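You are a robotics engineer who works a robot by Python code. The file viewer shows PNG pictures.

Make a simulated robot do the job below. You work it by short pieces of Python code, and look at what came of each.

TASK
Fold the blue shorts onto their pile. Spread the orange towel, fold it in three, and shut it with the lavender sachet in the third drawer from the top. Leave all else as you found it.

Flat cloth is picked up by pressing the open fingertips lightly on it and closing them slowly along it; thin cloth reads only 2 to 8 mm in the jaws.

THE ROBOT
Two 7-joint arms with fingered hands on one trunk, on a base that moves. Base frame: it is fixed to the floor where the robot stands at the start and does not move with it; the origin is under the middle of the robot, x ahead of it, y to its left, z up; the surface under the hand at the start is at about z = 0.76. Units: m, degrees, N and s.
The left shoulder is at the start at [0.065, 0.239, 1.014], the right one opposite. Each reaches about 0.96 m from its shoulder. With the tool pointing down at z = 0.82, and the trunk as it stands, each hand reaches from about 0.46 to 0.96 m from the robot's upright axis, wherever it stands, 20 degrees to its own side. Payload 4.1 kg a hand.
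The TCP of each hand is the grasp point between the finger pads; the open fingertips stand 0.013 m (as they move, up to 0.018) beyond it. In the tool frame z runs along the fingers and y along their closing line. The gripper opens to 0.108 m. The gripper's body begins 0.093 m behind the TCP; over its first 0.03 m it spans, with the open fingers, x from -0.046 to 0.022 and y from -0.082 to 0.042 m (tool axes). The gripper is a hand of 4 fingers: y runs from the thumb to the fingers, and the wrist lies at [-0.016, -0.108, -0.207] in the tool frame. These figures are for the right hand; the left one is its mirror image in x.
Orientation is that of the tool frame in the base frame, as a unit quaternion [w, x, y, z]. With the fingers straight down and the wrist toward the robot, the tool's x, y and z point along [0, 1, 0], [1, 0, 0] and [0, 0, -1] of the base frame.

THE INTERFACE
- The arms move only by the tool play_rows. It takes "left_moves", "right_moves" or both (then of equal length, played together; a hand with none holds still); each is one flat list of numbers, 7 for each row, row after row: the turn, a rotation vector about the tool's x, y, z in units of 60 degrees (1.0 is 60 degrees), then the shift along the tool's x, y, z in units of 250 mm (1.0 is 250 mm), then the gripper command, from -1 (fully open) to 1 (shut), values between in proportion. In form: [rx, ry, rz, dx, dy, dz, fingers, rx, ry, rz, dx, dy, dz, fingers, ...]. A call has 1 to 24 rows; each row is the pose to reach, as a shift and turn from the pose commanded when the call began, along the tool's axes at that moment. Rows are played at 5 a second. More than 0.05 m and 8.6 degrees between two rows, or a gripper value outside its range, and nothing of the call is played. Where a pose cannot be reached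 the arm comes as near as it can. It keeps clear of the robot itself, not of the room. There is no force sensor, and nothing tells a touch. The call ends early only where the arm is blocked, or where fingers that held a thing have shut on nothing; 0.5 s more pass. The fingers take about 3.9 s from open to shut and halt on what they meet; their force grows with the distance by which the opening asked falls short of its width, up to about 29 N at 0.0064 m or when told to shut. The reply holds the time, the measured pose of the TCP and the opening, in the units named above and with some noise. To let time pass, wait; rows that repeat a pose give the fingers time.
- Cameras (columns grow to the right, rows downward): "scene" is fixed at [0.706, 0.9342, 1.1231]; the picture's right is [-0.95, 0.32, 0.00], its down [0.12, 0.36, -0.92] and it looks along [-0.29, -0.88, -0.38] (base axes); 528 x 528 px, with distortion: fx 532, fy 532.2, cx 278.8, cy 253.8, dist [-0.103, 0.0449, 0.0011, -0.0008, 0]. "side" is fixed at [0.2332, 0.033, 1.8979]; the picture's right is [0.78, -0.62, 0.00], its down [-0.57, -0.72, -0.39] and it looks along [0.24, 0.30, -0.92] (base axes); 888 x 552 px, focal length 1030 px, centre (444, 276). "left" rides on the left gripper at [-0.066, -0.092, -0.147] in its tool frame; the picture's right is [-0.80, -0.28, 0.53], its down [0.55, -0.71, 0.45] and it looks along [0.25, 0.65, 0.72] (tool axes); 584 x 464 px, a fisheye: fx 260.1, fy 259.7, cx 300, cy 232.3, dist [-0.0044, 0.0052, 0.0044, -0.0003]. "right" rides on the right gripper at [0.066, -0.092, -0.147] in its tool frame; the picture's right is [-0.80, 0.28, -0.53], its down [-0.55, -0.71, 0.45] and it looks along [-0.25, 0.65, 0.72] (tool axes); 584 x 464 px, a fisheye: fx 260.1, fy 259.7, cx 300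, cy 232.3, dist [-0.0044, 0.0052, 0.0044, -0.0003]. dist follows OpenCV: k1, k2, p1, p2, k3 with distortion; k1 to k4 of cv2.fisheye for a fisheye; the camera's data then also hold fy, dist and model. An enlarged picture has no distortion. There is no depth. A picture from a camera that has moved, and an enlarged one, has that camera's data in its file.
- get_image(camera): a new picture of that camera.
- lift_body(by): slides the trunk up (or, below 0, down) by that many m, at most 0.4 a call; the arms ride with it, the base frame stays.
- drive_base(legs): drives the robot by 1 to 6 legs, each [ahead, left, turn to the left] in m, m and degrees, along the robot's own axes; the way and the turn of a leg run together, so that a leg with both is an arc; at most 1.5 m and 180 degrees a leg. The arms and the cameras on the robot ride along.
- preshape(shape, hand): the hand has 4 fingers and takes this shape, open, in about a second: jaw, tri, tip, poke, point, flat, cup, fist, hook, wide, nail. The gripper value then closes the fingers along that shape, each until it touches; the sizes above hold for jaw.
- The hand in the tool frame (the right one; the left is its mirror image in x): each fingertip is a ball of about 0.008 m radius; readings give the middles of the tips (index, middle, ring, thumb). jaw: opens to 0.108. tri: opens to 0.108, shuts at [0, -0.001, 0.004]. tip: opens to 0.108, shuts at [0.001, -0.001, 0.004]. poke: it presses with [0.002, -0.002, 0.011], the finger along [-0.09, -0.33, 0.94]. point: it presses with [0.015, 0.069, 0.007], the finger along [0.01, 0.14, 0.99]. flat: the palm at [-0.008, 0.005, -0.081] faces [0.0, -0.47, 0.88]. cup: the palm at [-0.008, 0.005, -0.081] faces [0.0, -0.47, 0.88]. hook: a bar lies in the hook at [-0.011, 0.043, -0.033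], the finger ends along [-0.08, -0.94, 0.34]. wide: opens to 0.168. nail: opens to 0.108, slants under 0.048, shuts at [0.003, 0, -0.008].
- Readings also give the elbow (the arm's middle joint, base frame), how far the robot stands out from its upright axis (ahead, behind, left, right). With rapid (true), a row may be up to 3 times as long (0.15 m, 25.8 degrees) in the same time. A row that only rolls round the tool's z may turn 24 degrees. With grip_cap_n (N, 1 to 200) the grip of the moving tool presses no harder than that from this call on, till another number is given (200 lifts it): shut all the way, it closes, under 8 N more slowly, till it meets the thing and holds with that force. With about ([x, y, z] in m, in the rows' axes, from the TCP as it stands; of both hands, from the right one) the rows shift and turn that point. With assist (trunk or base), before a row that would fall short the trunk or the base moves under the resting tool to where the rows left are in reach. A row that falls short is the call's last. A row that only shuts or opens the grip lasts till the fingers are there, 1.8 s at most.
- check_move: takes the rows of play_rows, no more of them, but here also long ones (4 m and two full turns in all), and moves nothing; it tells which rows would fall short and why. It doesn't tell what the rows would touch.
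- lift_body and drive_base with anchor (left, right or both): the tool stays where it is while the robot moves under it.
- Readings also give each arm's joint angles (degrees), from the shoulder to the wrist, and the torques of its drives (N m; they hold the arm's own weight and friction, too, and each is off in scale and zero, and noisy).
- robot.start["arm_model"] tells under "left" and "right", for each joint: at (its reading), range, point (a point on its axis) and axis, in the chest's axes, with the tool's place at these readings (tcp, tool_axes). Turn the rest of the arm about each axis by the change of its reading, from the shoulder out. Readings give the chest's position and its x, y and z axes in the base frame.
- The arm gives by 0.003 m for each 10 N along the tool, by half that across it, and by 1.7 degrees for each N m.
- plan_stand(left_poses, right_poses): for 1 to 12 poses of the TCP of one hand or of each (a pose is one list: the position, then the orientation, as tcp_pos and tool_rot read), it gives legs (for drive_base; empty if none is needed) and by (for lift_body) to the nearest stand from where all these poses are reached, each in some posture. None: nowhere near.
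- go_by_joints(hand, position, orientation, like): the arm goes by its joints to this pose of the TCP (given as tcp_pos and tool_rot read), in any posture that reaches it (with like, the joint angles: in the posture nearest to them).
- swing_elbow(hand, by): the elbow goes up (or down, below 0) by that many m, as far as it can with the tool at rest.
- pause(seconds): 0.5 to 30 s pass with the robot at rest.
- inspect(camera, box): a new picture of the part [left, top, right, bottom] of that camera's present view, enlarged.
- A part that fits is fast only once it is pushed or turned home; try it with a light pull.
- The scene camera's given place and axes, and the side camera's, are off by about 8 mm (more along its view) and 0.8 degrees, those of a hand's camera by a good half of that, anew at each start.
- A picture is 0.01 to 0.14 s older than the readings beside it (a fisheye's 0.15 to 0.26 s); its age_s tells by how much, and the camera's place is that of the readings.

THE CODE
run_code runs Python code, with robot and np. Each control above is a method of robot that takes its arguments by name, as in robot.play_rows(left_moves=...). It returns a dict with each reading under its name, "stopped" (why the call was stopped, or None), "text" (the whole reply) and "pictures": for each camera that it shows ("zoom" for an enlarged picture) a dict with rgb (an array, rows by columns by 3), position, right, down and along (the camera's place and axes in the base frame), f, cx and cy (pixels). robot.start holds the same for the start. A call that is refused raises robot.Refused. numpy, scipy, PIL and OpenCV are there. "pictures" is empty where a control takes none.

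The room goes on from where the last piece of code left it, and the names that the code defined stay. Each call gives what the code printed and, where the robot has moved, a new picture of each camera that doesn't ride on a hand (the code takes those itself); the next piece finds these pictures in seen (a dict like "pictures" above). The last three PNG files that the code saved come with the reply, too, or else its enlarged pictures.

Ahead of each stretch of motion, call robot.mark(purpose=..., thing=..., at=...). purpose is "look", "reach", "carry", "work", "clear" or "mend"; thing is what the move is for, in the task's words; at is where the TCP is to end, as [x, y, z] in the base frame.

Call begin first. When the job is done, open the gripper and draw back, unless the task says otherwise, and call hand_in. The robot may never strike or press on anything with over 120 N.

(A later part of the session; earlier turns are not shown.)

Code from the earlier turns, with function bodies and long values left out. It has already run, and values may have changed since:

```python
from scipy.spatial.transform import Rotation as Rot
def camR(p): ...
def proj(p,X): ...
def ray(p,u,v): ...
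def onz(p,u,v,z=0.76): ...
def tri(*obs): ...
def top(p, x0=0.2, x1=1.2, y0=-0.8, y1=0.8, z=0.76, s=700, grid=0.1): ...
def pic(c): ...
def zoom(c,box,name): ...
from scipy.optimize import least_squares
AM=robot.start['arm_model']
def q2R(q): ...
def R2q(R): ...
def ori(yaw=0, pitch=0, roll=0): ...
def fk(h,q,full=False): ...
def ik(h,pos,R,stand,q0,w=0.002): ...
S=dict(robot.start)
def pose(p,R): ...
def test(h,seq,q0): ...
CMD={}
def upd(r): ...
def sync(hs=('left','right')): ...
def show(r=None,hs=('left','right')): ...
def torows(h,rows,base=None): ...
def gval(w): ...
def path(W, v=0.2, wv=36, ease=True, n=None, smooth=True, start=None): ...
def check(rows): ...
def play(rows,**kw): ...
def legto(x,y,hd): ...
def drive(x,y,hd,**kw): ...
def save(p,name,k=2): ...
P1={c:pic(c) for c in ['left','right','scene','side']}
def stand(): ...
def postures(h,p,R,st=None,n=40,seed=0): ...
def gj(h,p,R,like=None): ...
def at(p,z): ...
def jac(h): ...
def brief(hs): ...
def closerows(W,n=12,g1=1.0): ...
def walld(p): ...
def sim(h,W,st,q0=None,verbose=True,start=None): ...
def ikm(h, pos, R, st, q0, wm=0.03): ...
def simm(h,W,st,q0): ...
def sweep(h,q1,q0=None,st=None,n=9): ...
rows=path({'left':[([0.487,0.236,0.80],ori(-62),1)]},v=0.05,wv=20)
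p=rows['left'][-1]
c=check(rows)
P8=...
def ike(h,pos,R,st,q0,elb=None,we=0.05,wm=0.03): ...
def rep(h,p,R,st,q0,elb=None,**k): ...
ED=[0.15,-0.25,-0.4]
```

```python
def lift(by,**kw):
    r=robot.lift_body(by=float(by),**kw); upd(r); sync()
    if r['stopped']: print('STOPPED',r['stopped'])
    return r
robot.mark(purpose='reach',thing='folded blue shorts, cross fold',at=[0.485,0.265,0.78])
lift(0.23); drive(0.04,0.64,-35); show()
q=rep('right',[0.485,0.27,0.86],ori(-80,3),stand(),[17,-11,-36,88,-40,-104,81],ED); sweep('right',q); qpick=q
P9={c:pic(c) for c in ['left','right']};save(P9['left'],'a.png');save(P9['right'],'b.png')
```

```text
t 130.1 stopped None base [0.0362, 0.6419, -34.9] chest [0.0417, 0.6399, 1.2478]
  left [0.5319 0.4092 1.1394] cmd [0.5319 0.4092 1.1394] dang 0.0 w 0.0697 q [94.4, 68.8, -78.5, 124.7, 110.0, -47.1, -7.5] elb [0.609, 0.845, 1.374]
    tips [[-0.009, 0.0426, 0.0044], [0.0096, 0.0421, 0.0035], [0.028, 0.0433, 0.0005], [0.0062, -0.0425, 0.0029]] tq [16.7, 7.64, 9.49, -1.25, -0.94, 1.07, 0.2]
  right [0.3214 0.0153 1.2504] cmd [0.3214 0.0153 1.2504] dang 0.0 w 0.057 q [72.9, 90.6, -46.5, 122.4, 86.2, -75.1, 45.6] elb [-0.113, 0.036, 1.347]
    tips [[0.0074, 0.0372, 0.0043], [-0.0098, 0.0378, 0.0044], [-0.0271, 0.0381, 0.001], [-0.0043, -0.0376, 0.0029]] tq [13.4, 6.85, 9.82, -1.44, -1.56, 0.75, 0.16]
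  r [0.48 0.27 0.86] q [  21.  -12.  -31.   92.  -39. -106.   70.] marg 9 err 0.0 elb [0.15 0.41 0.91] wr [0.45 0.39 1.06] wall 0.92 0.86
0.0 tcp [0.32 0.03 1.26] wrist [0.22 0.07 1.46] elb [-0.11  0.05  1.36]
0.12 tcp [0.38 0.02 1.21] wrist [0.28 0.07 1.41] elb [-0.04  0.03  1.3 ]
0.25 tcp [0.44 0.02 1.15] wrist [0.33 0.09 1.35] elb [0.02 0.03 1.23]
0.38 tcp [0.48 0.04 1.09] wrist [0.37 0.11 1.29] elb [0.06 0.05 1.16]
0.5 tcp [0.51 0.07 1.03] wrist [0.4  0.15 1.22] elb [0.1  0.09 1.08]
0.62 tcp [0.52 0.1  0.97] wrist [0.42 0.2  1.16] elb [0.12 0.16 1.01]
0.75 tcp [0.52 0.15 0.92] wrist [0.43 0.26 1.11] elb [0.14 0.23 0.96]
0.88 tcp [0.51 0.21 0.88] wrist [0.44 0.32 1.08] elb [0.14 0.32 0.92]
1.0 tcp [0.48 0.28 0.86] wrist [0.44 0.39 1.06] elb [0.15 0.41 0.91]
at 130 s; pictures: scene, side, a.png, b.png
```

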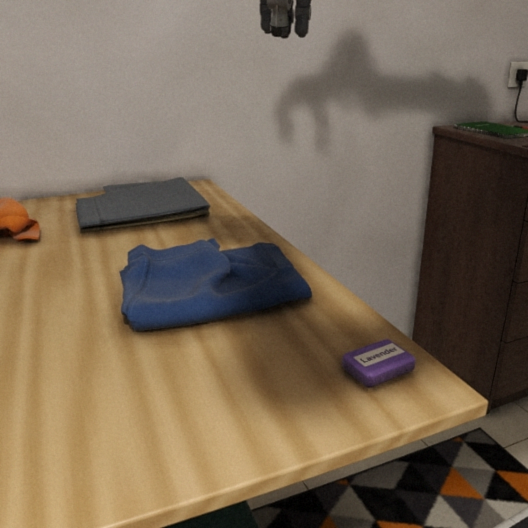

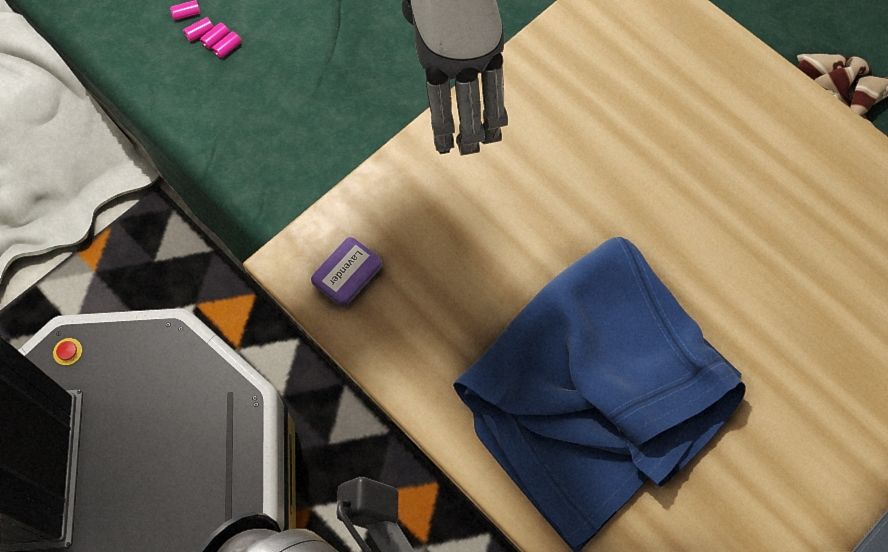

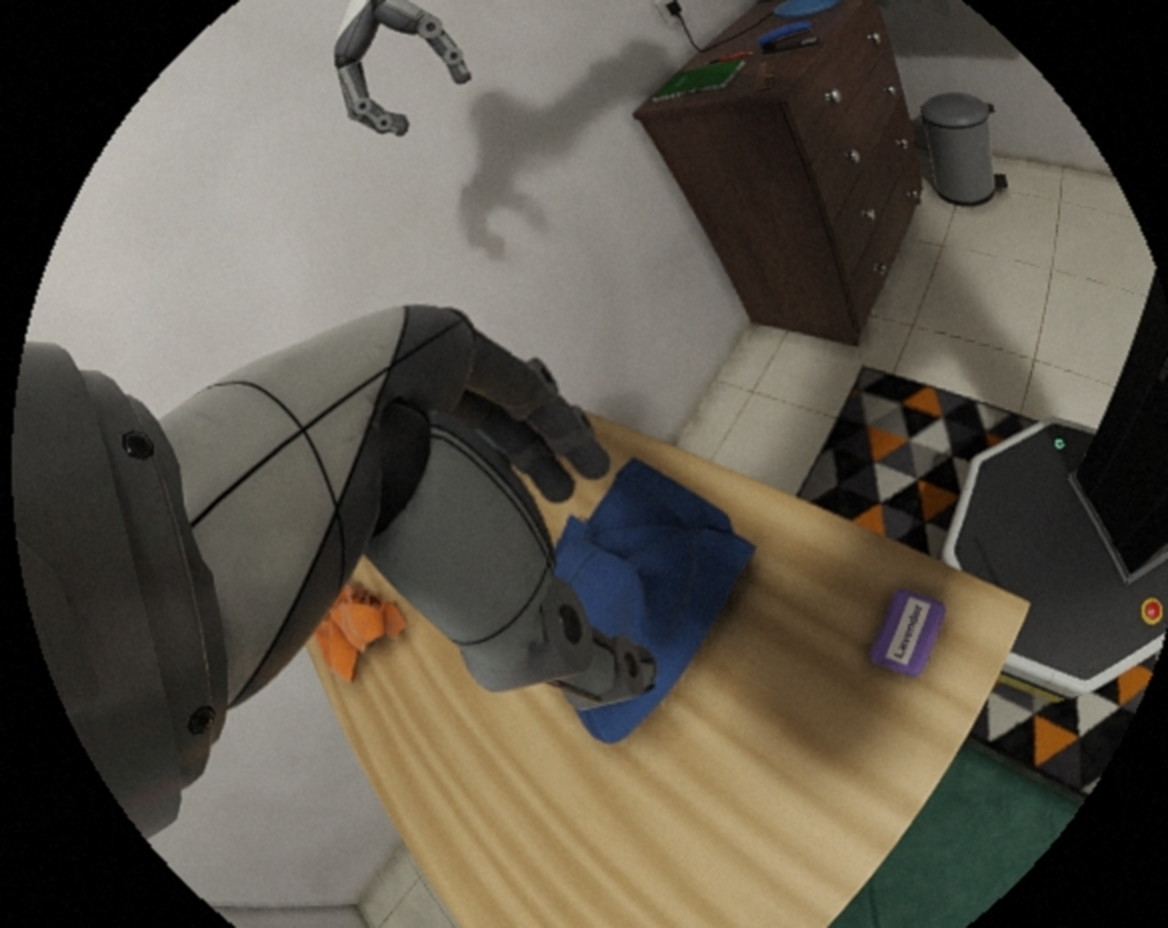

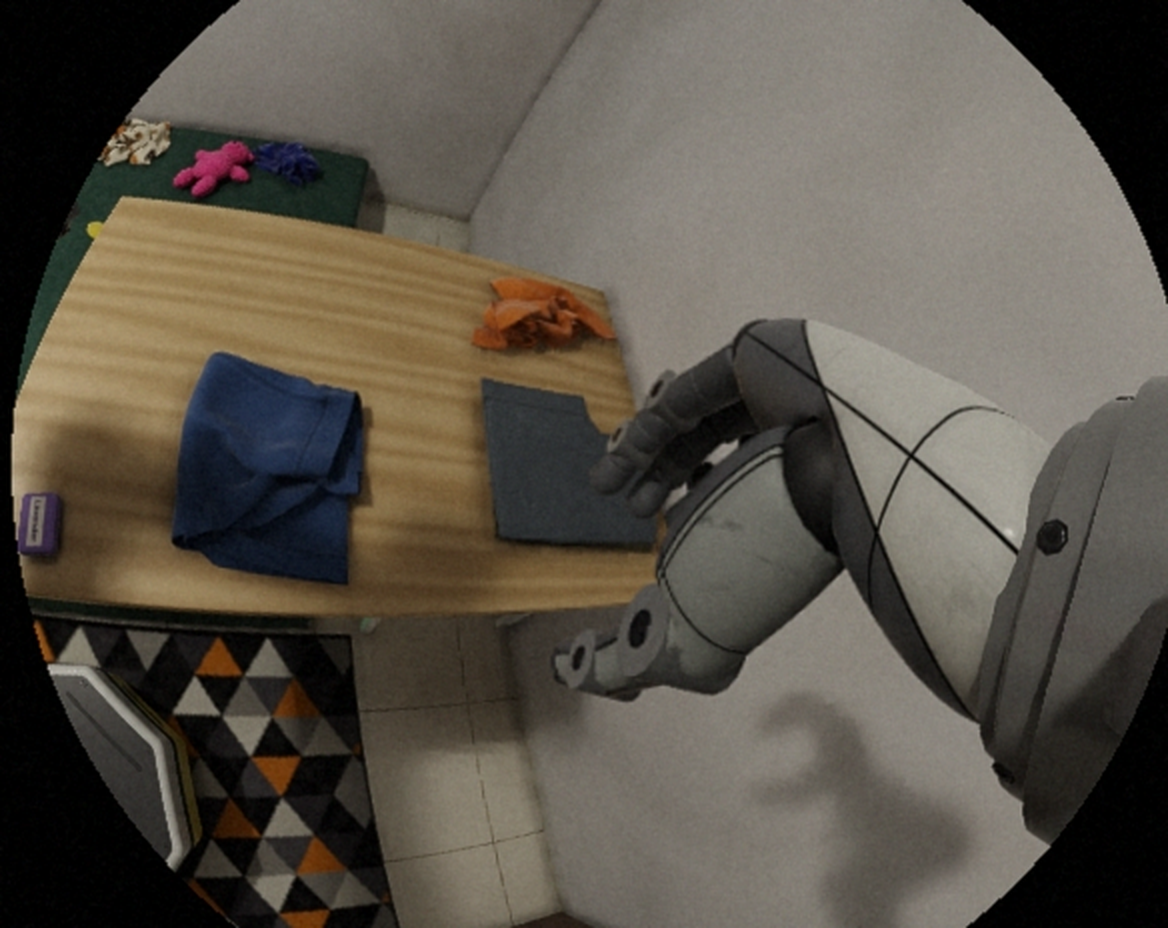

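```python
ZC1=zoom('left',[350,0,510,180],'a.png')
g6=gval(0.07)
rows=path({'left':[([0.66,0.32,0.95],ori(-98,2),g6),([0.69,0.283,0.85],ori(-90,3),g6)]})
rows['right']=[(CMD['right'][0],CMD['right'][1],g6) for _ in rows['left']]
c=check(rows)
if 'short' not in c['text']:
    robot.mark(purpose='reach',thing='folded blue shorts, cross fold',at=[0.69,0.283,0.78])
    play(rows)
    q=rep('right',[0.503,0.263,0.85],ori(-80,3),stand(),qpick,ED)
    robot.mark(purpose='reach',thing='folded blue shorts, cross fold',at=[0.503,0.263,0.78])
    gj('right',[0.503,0.263,0.85],ori(-80,3),q); show()
    P9b={c:pic(c) for c in ['left','right']}
    top(P9b['left'],x0=0.40,x1=0.78,y0=0.1,y1=0.45,z=0.777,s=2000,grid=0.025).save('b.png');top(P9b['right'],x0=0.40,x1=0.78,y0=0.1,y1=0.45,z=0.777,s=2000,grid=0.025).save('c.png')
```

```text
11 rows: every row is in reach
left fingertips at the last pose, as now bent (base frame): [[0.681, 0.24, 0.849], [0.7, 0.24, 0.849], [0.718, 0.239, 0.853], [0.695, 0.325, 0.845]]
right fingertips at the last pose, as now bent (base frame): [[0.358, 0.007, 1.246], [0.351, -0.01, 1.246], [0.343, -0.025, 1.249], [0.286, 0.029, 1.247]]
  r [0.5  0.26 0.85] q [  24.  -11.  -31.   88.  -36. -105.   74.] marg 10 err 0.0 elb [0.16 0.39 0.91] wr [0.46 0.38 1.05] wall 0.9 0.85
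t 136.9 stopped None base [0.0362, 0.6419, -34.9] chest [0.0435, 0.6395, 1.2478]
  left [0.6903 0.2828 0.8508] cmd [0.69  0.283 0.85 ] dang 0.19 w 0.0697 q [73.3, 40.5, -92.6, 81.9, 81.7, -24.0, 4.8] elb [0.618, 0.706, 1.193]
    tips [[-0.009, 0.0426, 0.0044], [0.0096, 0.0421, 0.0035], [0.028, 0.0433, 0.0005], [0.0062, -0.0425, 0.0029]] tq [22.41, 12.54, 8.98, 0.71, -1.2, 1.1, 0.31]
  right [0.503  0.2631 0.8501] cmd [0.503  0.2631 0.8501] dang 0.0 w 0.0687 q [52.6, 20.8, -74.1, 100.9, 22.8, -115.2, 124.3] elb [0.194, 0.1711, 1.033]
    tips [[0.0097, 0.0421, 0.0048], [-0.0109, 0.0416, 0.0034], [-0.0261, 0.0433, 0.0003], [-0.0054, -0.0439, 0.0023]] tq [18.61, 0.63, 8.26, 5.46, -1.64, -0.33, 0.19]
at 137 s; pictures: scene, side, a.png, b.png, c.png
```

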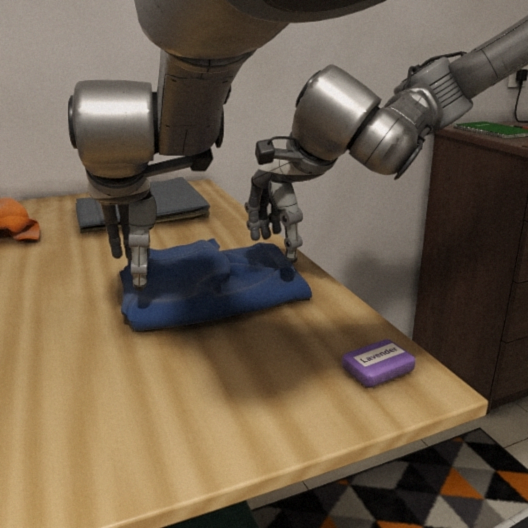

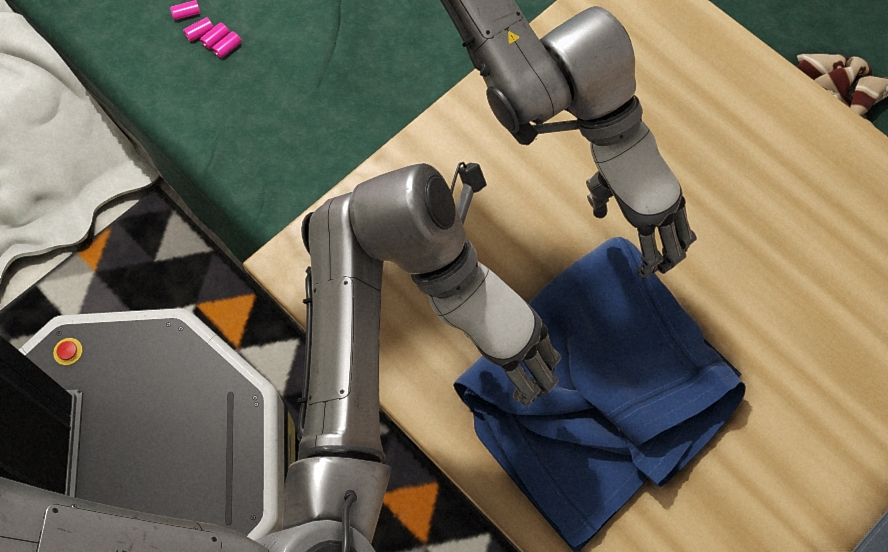

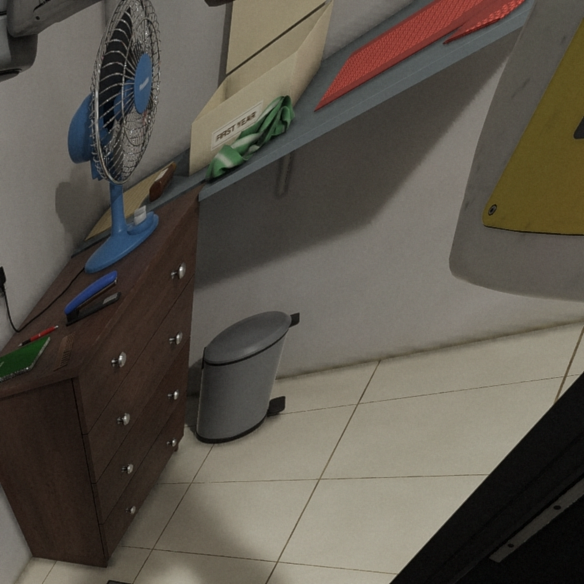

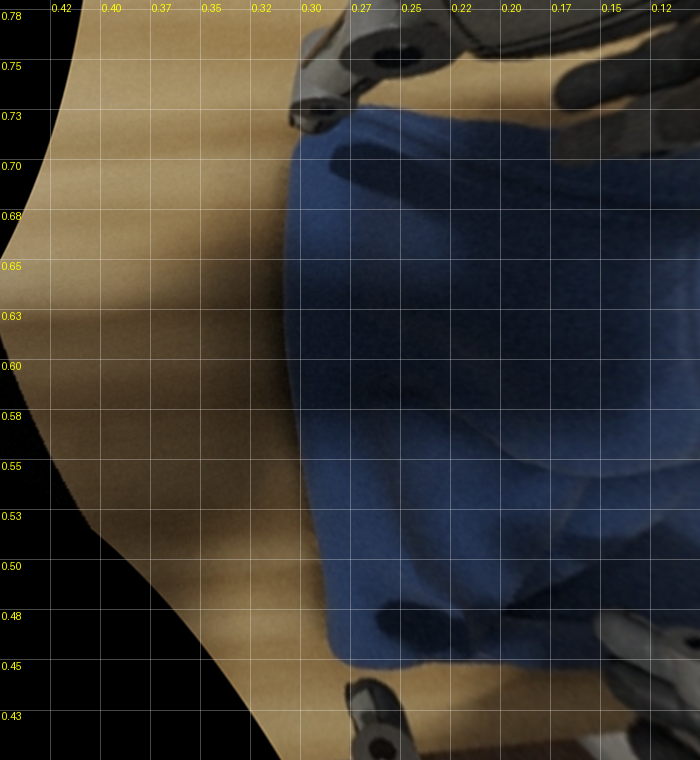

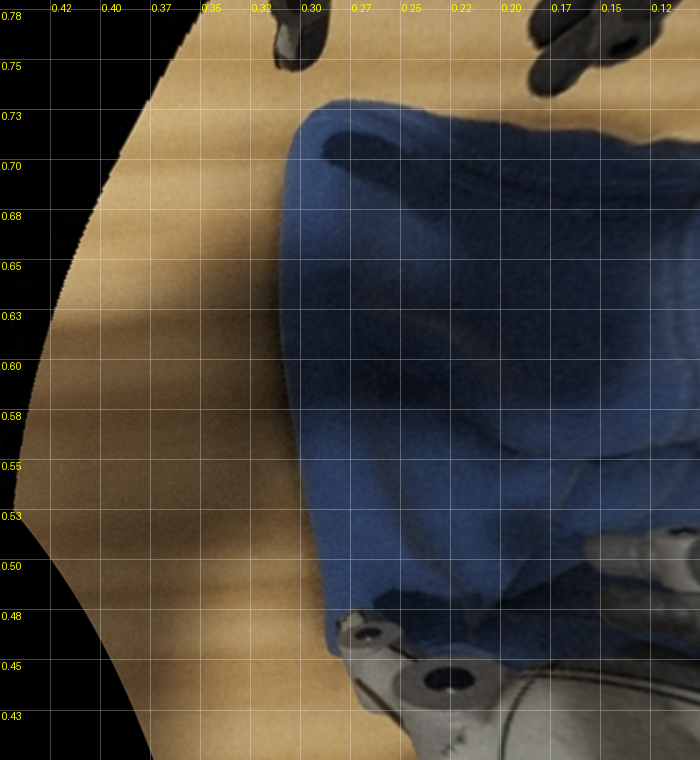

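```python
PL=np.array([0.688,0.281,0.7755]);PR=np.array([0.503,0.264,0.7755])
mid0=(PL+PR)/2
def pair(mid,rot,pitch=0,yl=-90,yr=-80,rl=0,rr=0,spread=0):
    Rz=Rot.from_euler('z',rot,degrees=True); d=(PL-PR)/2; d=d*(1+spread/2/np.linalg.norm(d))
    return (np.array(mid)+Rz.apply(d),ori(yl+rot,pitch,rl),1),(np.array(mid)-Rz.apply(d),ori(yr+rot,pitch,rr),1)
def pairs(lst): 
    o=[pair(*a[0],**a[1]) if isinstance(a[1],dict) else pair(*a) for a in lst]; return {'left':[a for a,b in o],'right':[b for a,b in o]}
for lst in [[(mid0,0,6),(mid0+[0,-0.03,0.07],6,5),(mid0+[0.0,-0.08,0.14],18,0),(mid0+[0.0,-0.14,0.29],45,0)],
            [(mid0,0,6),(mid0+[0,-0.03,0.06],6,5),(mid0+[0.0,-0.08,0.12],20,0)],
            [(mid0,0,6),((mid0+[0,-0.03,0.07],6,5),dict(rr=8)),((mid0+[0.0,-0.08,0.14],18,0),dict(rr=12)),((mid0+[-0.04,-0.14,0.29],45,0),dict(rr=8))]]:
    check(path(pairs(lst),v=0.15))
```

```text
17 rows: every row is in reach
left fingertips at the last pose, as now bent (base frame): [[0.678, 0.167, 1.062], [0.691, 0.181, 1.062], [0.705, 0.193, 1.066], [0.627, 0.237, 1.063]]
right fingertips at the last pose, as now bent (base frame): [[0.575, 0.044, 1.061], [0.564, 0.028, 1.061], [0.555, 0.014, 1.064], [0.497, 0.081, 1.063]]
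11 rows: every row is in reach
left fingertips at the last pose, as now bent (base frame): [[0.685, 0.189, 0.892], [0.703, 0.195, 0.892], [0.72, 0.2, 0.896], [0.669, 0.273, 0.893]]
right fingertips at the last pose, as now bent (base frame): [[0.54, 0.121, 0.891], [0.523, 0.111, 0.891], [0.509, 0.102, 0.894], [0.485, 0.187, 0.893]]
17 rows: every row is in reach
left fingertips at the last pose, as now bent (base frame): [[0.638, 0.167, 1.062], [0.651, 0.181, 1.062], [0.665, 0.193, 1.066], [0.587, 0.237, 1.063]]
right fingertips at the last pose, as now bent (base frame): [[0.535, 0.044, 1.062], [0.524, 0.029, 1.06], [0.515, 0.014, 1.06], [0.457, 0.081, 1.062]]
at 137 s; pictures: scene, side
```

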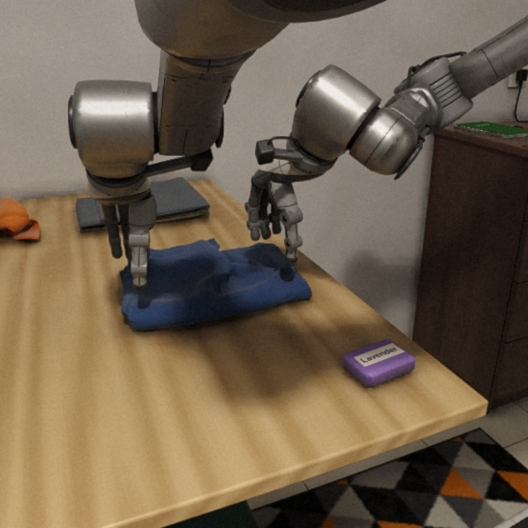

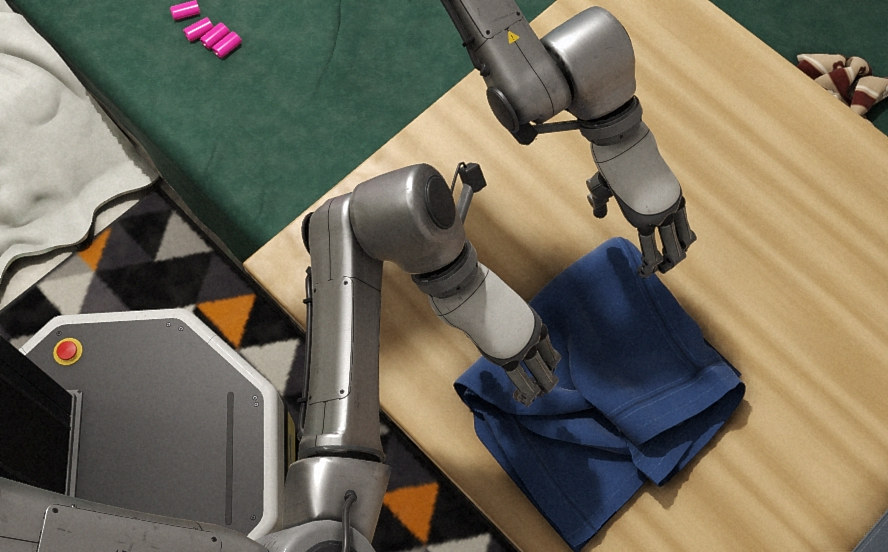

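```python
rows=path({'left':[(at(PL,0.81)+[0,0.002,0],ori(-90,6),g6),(PL,ori(-90,6),g6)],'right':[(at(PR,0.81)+[0,0.002,0],ori(-80,6),g6),(PR,ori(-80,6),g6)]},v=0.08)
play(rows); brief(['left','right'])
zoom('scene',[100,210,330,370],'a.png')
robot.mark(purpose='work',thing='folded blue shorts: grip the cross fold',at=[0.503,0.26,0.776])
n=13
rows={h:[(P+np.array([0,-0.0005*min(i,n),0]),ori(y,6),g6+(1-g6)*min(1,(i+1)/n)) for i in range(n+2)] for h,P,y in [('left',PL,-90),('right',PR,-80)]}
play(rows); brief(['left','right'])
zoom('scene',[100,210,330,370],'b.png');save(pic('left'),'c.png')
```

```text
l cmd [0.688  0.281  0.7755] d [ 0.5 -0.2  2.2] ang [-0.1 -0.1 -0.1] w 0.0697 tipz [4.4, 3.5, 0.5, 2.9] tipy [42.6, 42.1, 43.3, -42.5] tq [20.7, 9.8, 7.62, 1.26, -0.76, 0.65, 0.27]
r cmd [0.503  0.264  0.7755] d [-0.2  0.4  1.3] ang [ 0.2 -0.   0.1] w 0.0689 tipz [3.7, 3.5, 0.3, 2.3] tipy [42.8, 43.0, 43.3, -43.9] tq [16.69, -0.33, 7.02, 5.57, -1.09, -0.02, 0.27]
STOPPED stopped in row 4 (right hand): the held thing left the tool; the commanded pose is now the measured one time: 142.6
left_tcp_pos: [0.689, 0.2807, 0.7781]
left_tool_rot: [0.053, 0.999, -0.001, 0.001]
left_grip_width: 0.051
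left_shape: jaw
left_fingertips: [[-0.0091, 0.0362, 0.0043], [0.0106, 0.0344, 0.0052], [0.0274, 0.0314, -0.0006], [0.0023, -0.0325, 0.0031]]
left_joint angles: [66.3, 35.3, -92.0, 73.3, 82.4, -17.4, -2.3]
left_joint torques: [21.75, 10.96, 7.65, 1.4, -1.03, 0.83, 0.36]
left_elbow: [0.601, 0.695, 1.138]
right_tcp_pos: [0.5034, 0.2634, 0.7777]
right_tool_rot: [0.055, 0.995, 0.088, 0.005]
right_grip_width: 0.0463
right_shape: jaw
right_fingertips: [[0.0089, 0.0316, 0.0049], [-0.01
l cmd [0.689  0.2807 0.7781] d [0. 0. 0.] ang [0. 0. 0.] w 0.051 tipz [4.3, 5.2, -0.6, 3.1] tipy [36.2, 34.4, 31.4, -32.5] tq [21.75, 10.96, 7.65, 1.4, -1.03, 0.83, 0.36]
r cmd [0.5034 0.2634 0.7777] d [0. 0. 0.] ang [0. 0. 0.] w 0.0463 tipz [4.9, 5.2, -0.4, 2.6] tipy [31.6, 32.2, 32.3, -31.9] tq [16.23, 0.11, 7.14, 5.69, -1.08, -0.06, 0.11]
at 143 s; pictures: scene, side, a.png, b.png, c.png
```

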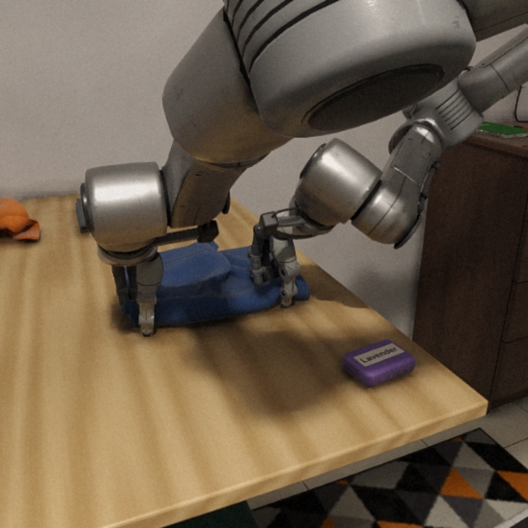

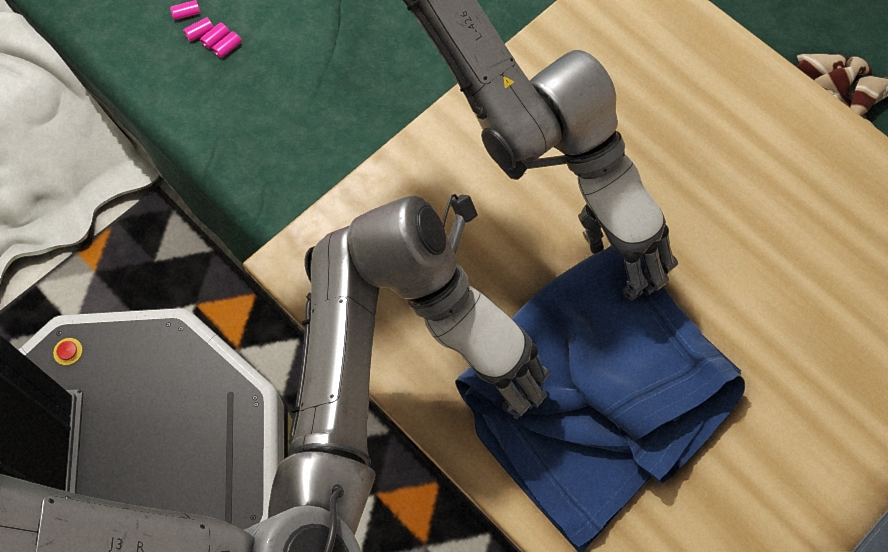

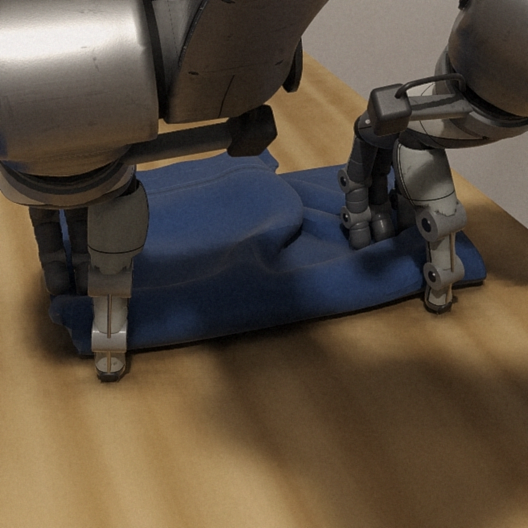

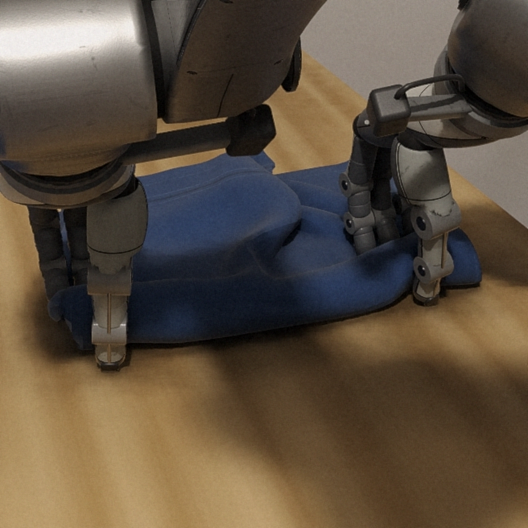

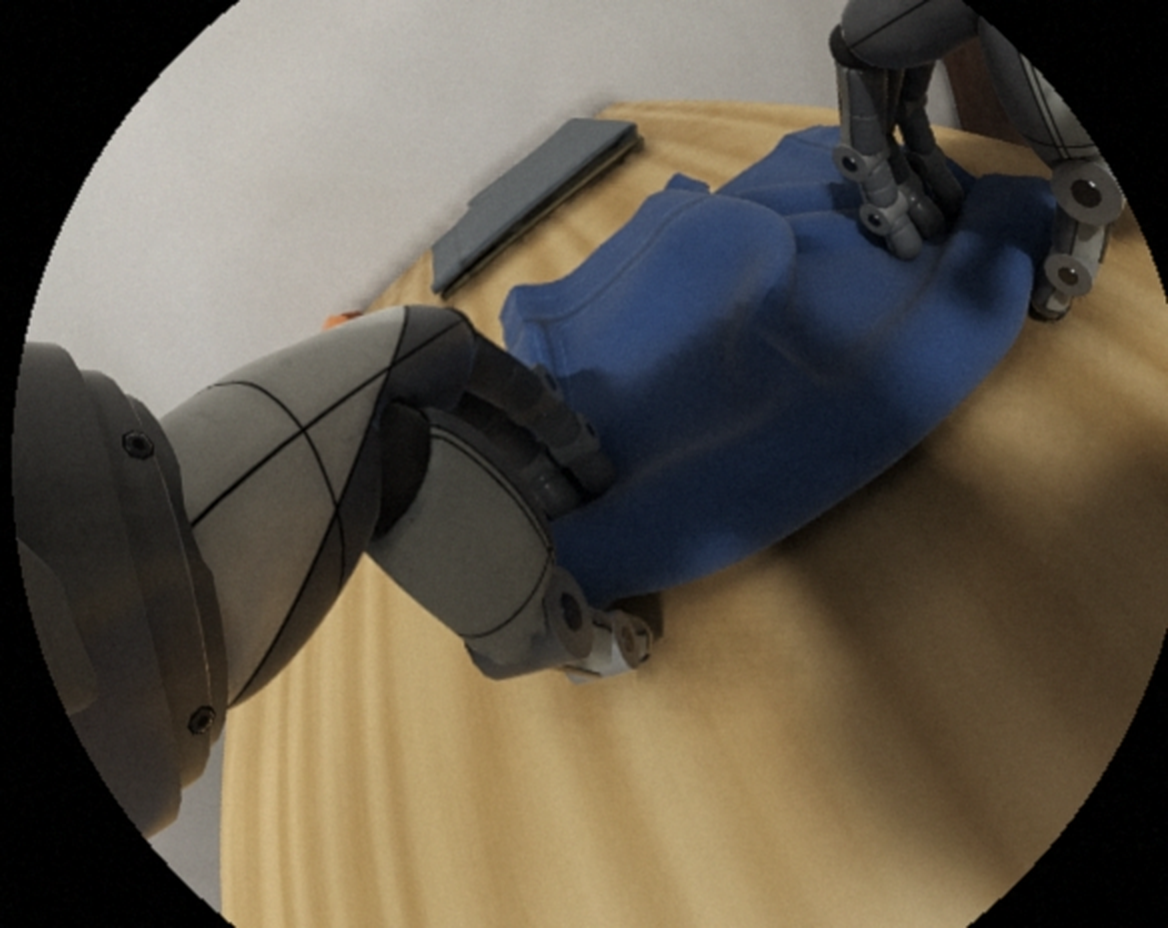

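```python
def closeon(W,n=10,tries=4,dy=None):
    for k in range(tries):
        g={h:min(1,gval(S[h+'_grip_width'])+0.03) for h in W}
        nn=max(3,int(n*max((1-g[h])/1.0 for h in W)))
        rows={h:[(np.array(W[h][0]),W[h][1],g[h]+(1-g[h])*min(1,(i+1)/nn)) for i in range(nn+2)] for h in W}
        r=play(rows)
        if not r['stopped']: break
closeon({'left':(PL+[0,-0.002,0],ori(-90,6)),'right':(PR+[0,-0.002,0],ori(-80,6))}); brief(['left','right'])
zoom('scene',[100,210,330,370],'b.png');save(pic('left'),'c.png');save(pic('right'),'a.png')
```

```text
l cmd [0.688  0.279  0.7755] d [ 0.6 -2.5  3.8] ang [-0.5 -0.2  0. ] w 0.0122 tipz [4.5, 4.3, 0.6, -0.4] tipy [13.9, 15.6, 11.9, -6.2] tq [16.92, 11.46, 5.01, 1.19, -0.59, -0.77, 0.23]
r cmd [0.503  0.262  0.7755] d [ 0.9 -1.1  2.8] ang [-0.1 -0.3  0.1] w 0.0125 tipz [4.1, 3.6, 1.5, -0.1] tipy [13.2, 16.1, 11.9, -6.6] tq [13.67, -0.1, 5.6, 5.24, 0.18, 0.12, 0.09]
at 147 s; pictures: scene, side, b.png, c.png, a.png
```

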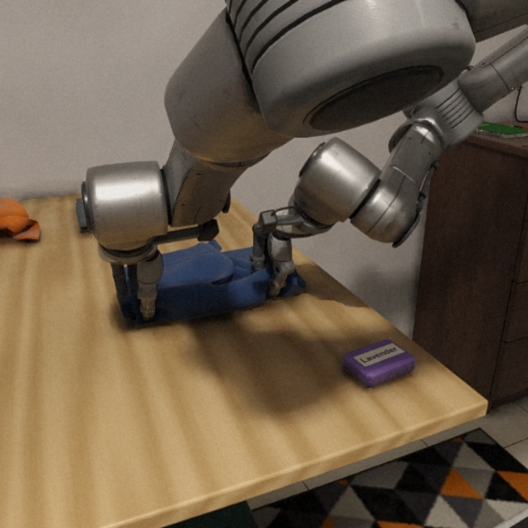

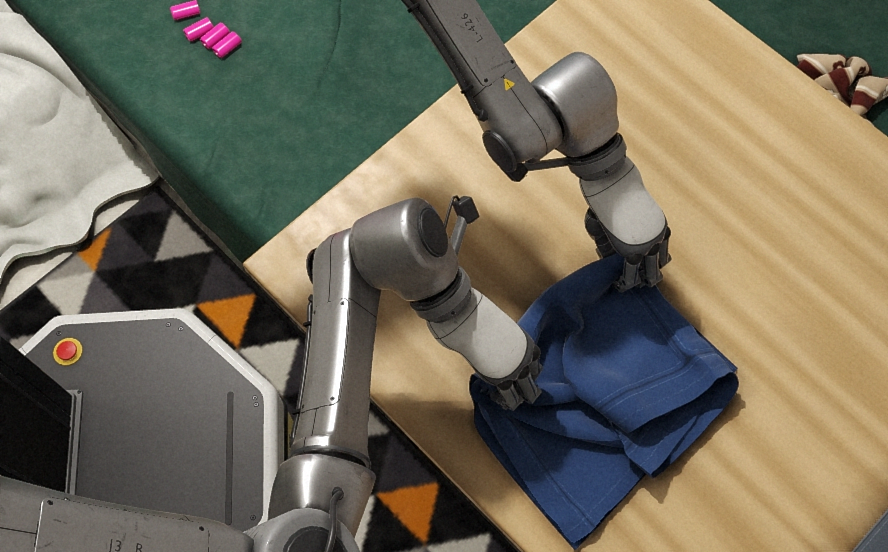

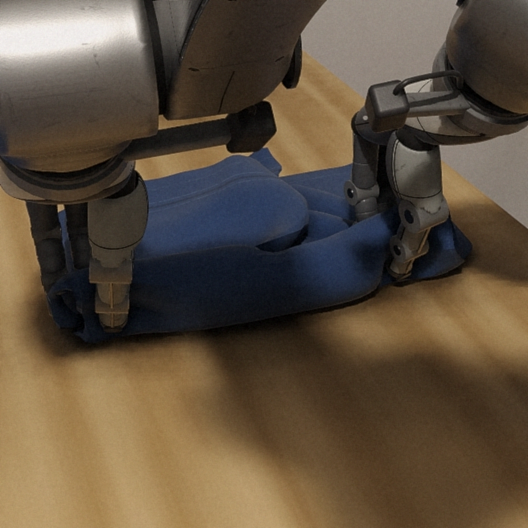

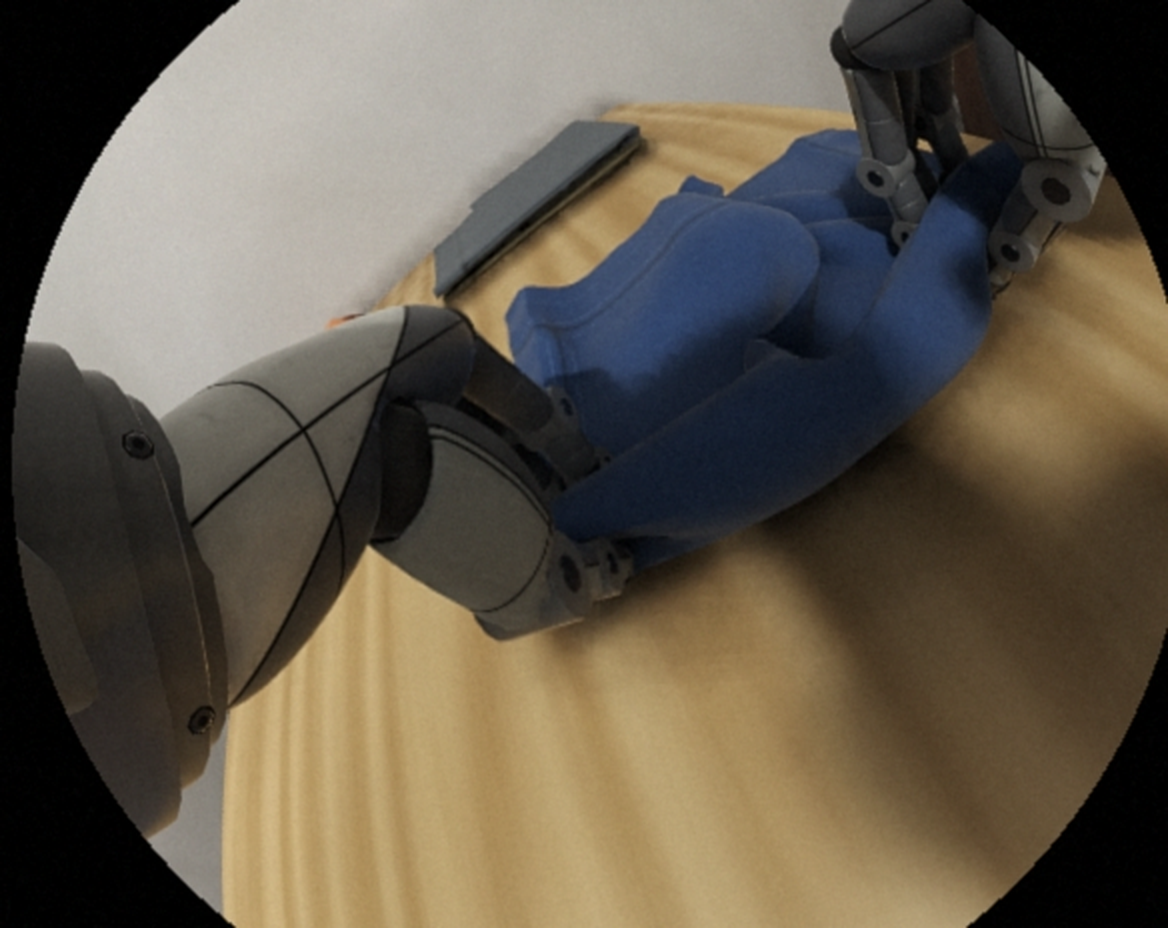

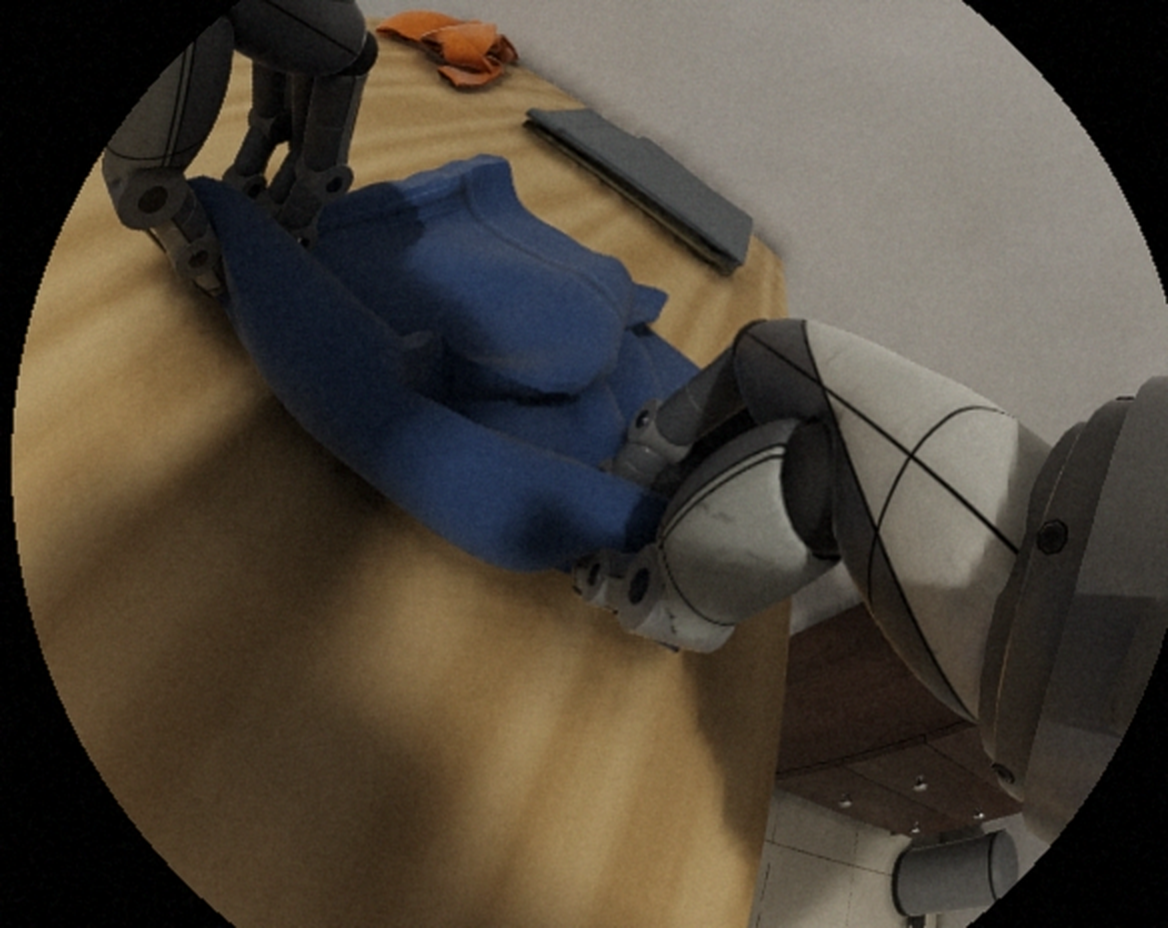

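```python
show()
robot.mark(purpose='carry',thing='folded blue shorts onto their pile',at=[0.55,-0.34,0.82])
rows=path(pairs([(mid0+[0,-0.015,0.04],2,5),(mid0+[0,-0.045,0.09],9,3),(mid0+[0.0,-0.08,0.15],19,0)]),v=0.1)
c=check(rows)
if 'short' not in c['text']:
    play(rows); brief(['left','right'])
    zoom('scene',[70,130,330,350],'b.png');save(pic('left'),'c.png');save(pic('right'),'a.png')
```

```text
t 146.9 stopped None base [0.0362, 0.6419, -34.9] chest [0.0419, 0.6404, 1.2487]
  left [0.6886 0.2765 0.7793] cmd [0.688  0.279  0.7755] dang 0.58 w 0.0122 q [66.3, 34.8, -91.8, 72.7, 82.5, -17.3, -2.4] elb [0.6, 0.692, 1.137]
    tips [[-0.0105, 0.0139, 0.0045], [0.0099, 0.0156, 0.0043], [0.0273, 0.0119, 0.0006], [-0.0016, -0.0062, -0.0004]] tq [16.92, 11.46, 5.01, 1.19, -0.59, -0.77, 0.23]
  right [0.5039 0.2609 0.7783] cmd [0.503  0.262  0.7755] dang 0.31 w 0.0125 q [49.4, 18.1, -80.6, 91.2, 16.8, -107.2, 126.9] elb [0.187, 0.19, 1.009]
    tips [[0.0093, 0.0132, 0.0041], [-0.0104, 0.0161, 0.0036], [-0.0272, 0.0119, 0.0015], [0.0021, -0.0066, -0.0001]] tq [13.67, -0.1, 5.6, 5.24, 0.18, 0.12, 0.09]
12 rows: every row is in reach
left fingertips at the last pose, as now bent (base frame): [[0.674, 0.213, 0.921], [0.694, 0.218, 0.921], [0.71, 0.227, 0.924], [0.675, 0.234, 0.925]]
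right fingertips at the last pose, as now bent (base frame): [[0.524, 0.145, 0.92], [0.51, 0.135, 0.92], [0.493, 0.13, 0.924], [0.509, 0.16, 0.923]]
l cmd [0.6802 0.2307 0.9255] d [-0.5 -1.7  0. ] ang [-0.2 -0.   0.1] w 0.0069 tipz [4.4, 3.4, 1.8, 2.3] tipy [12.3, 12.5, 9.1, -5.9] tq [23.1, 12.85, 9.75, 0.92, -1.75, 0.72, 0.21]
r cmd [0.5108 0.1543 0.9255] d [-0.1 -2.4 -1.5] ang [ 0.3 -0.2  0.1] w 0.0104 tipz [4.3, 2.5, 0.4, 0.7] tipy [14.6, 13.1, 6.8, -5.3] tq [19.8, 6.05, 9.7, 3.85, -1.82, -0.16, 0.18]
at 150 s; pictures: scene, side, b.png, c.png, a.png
```

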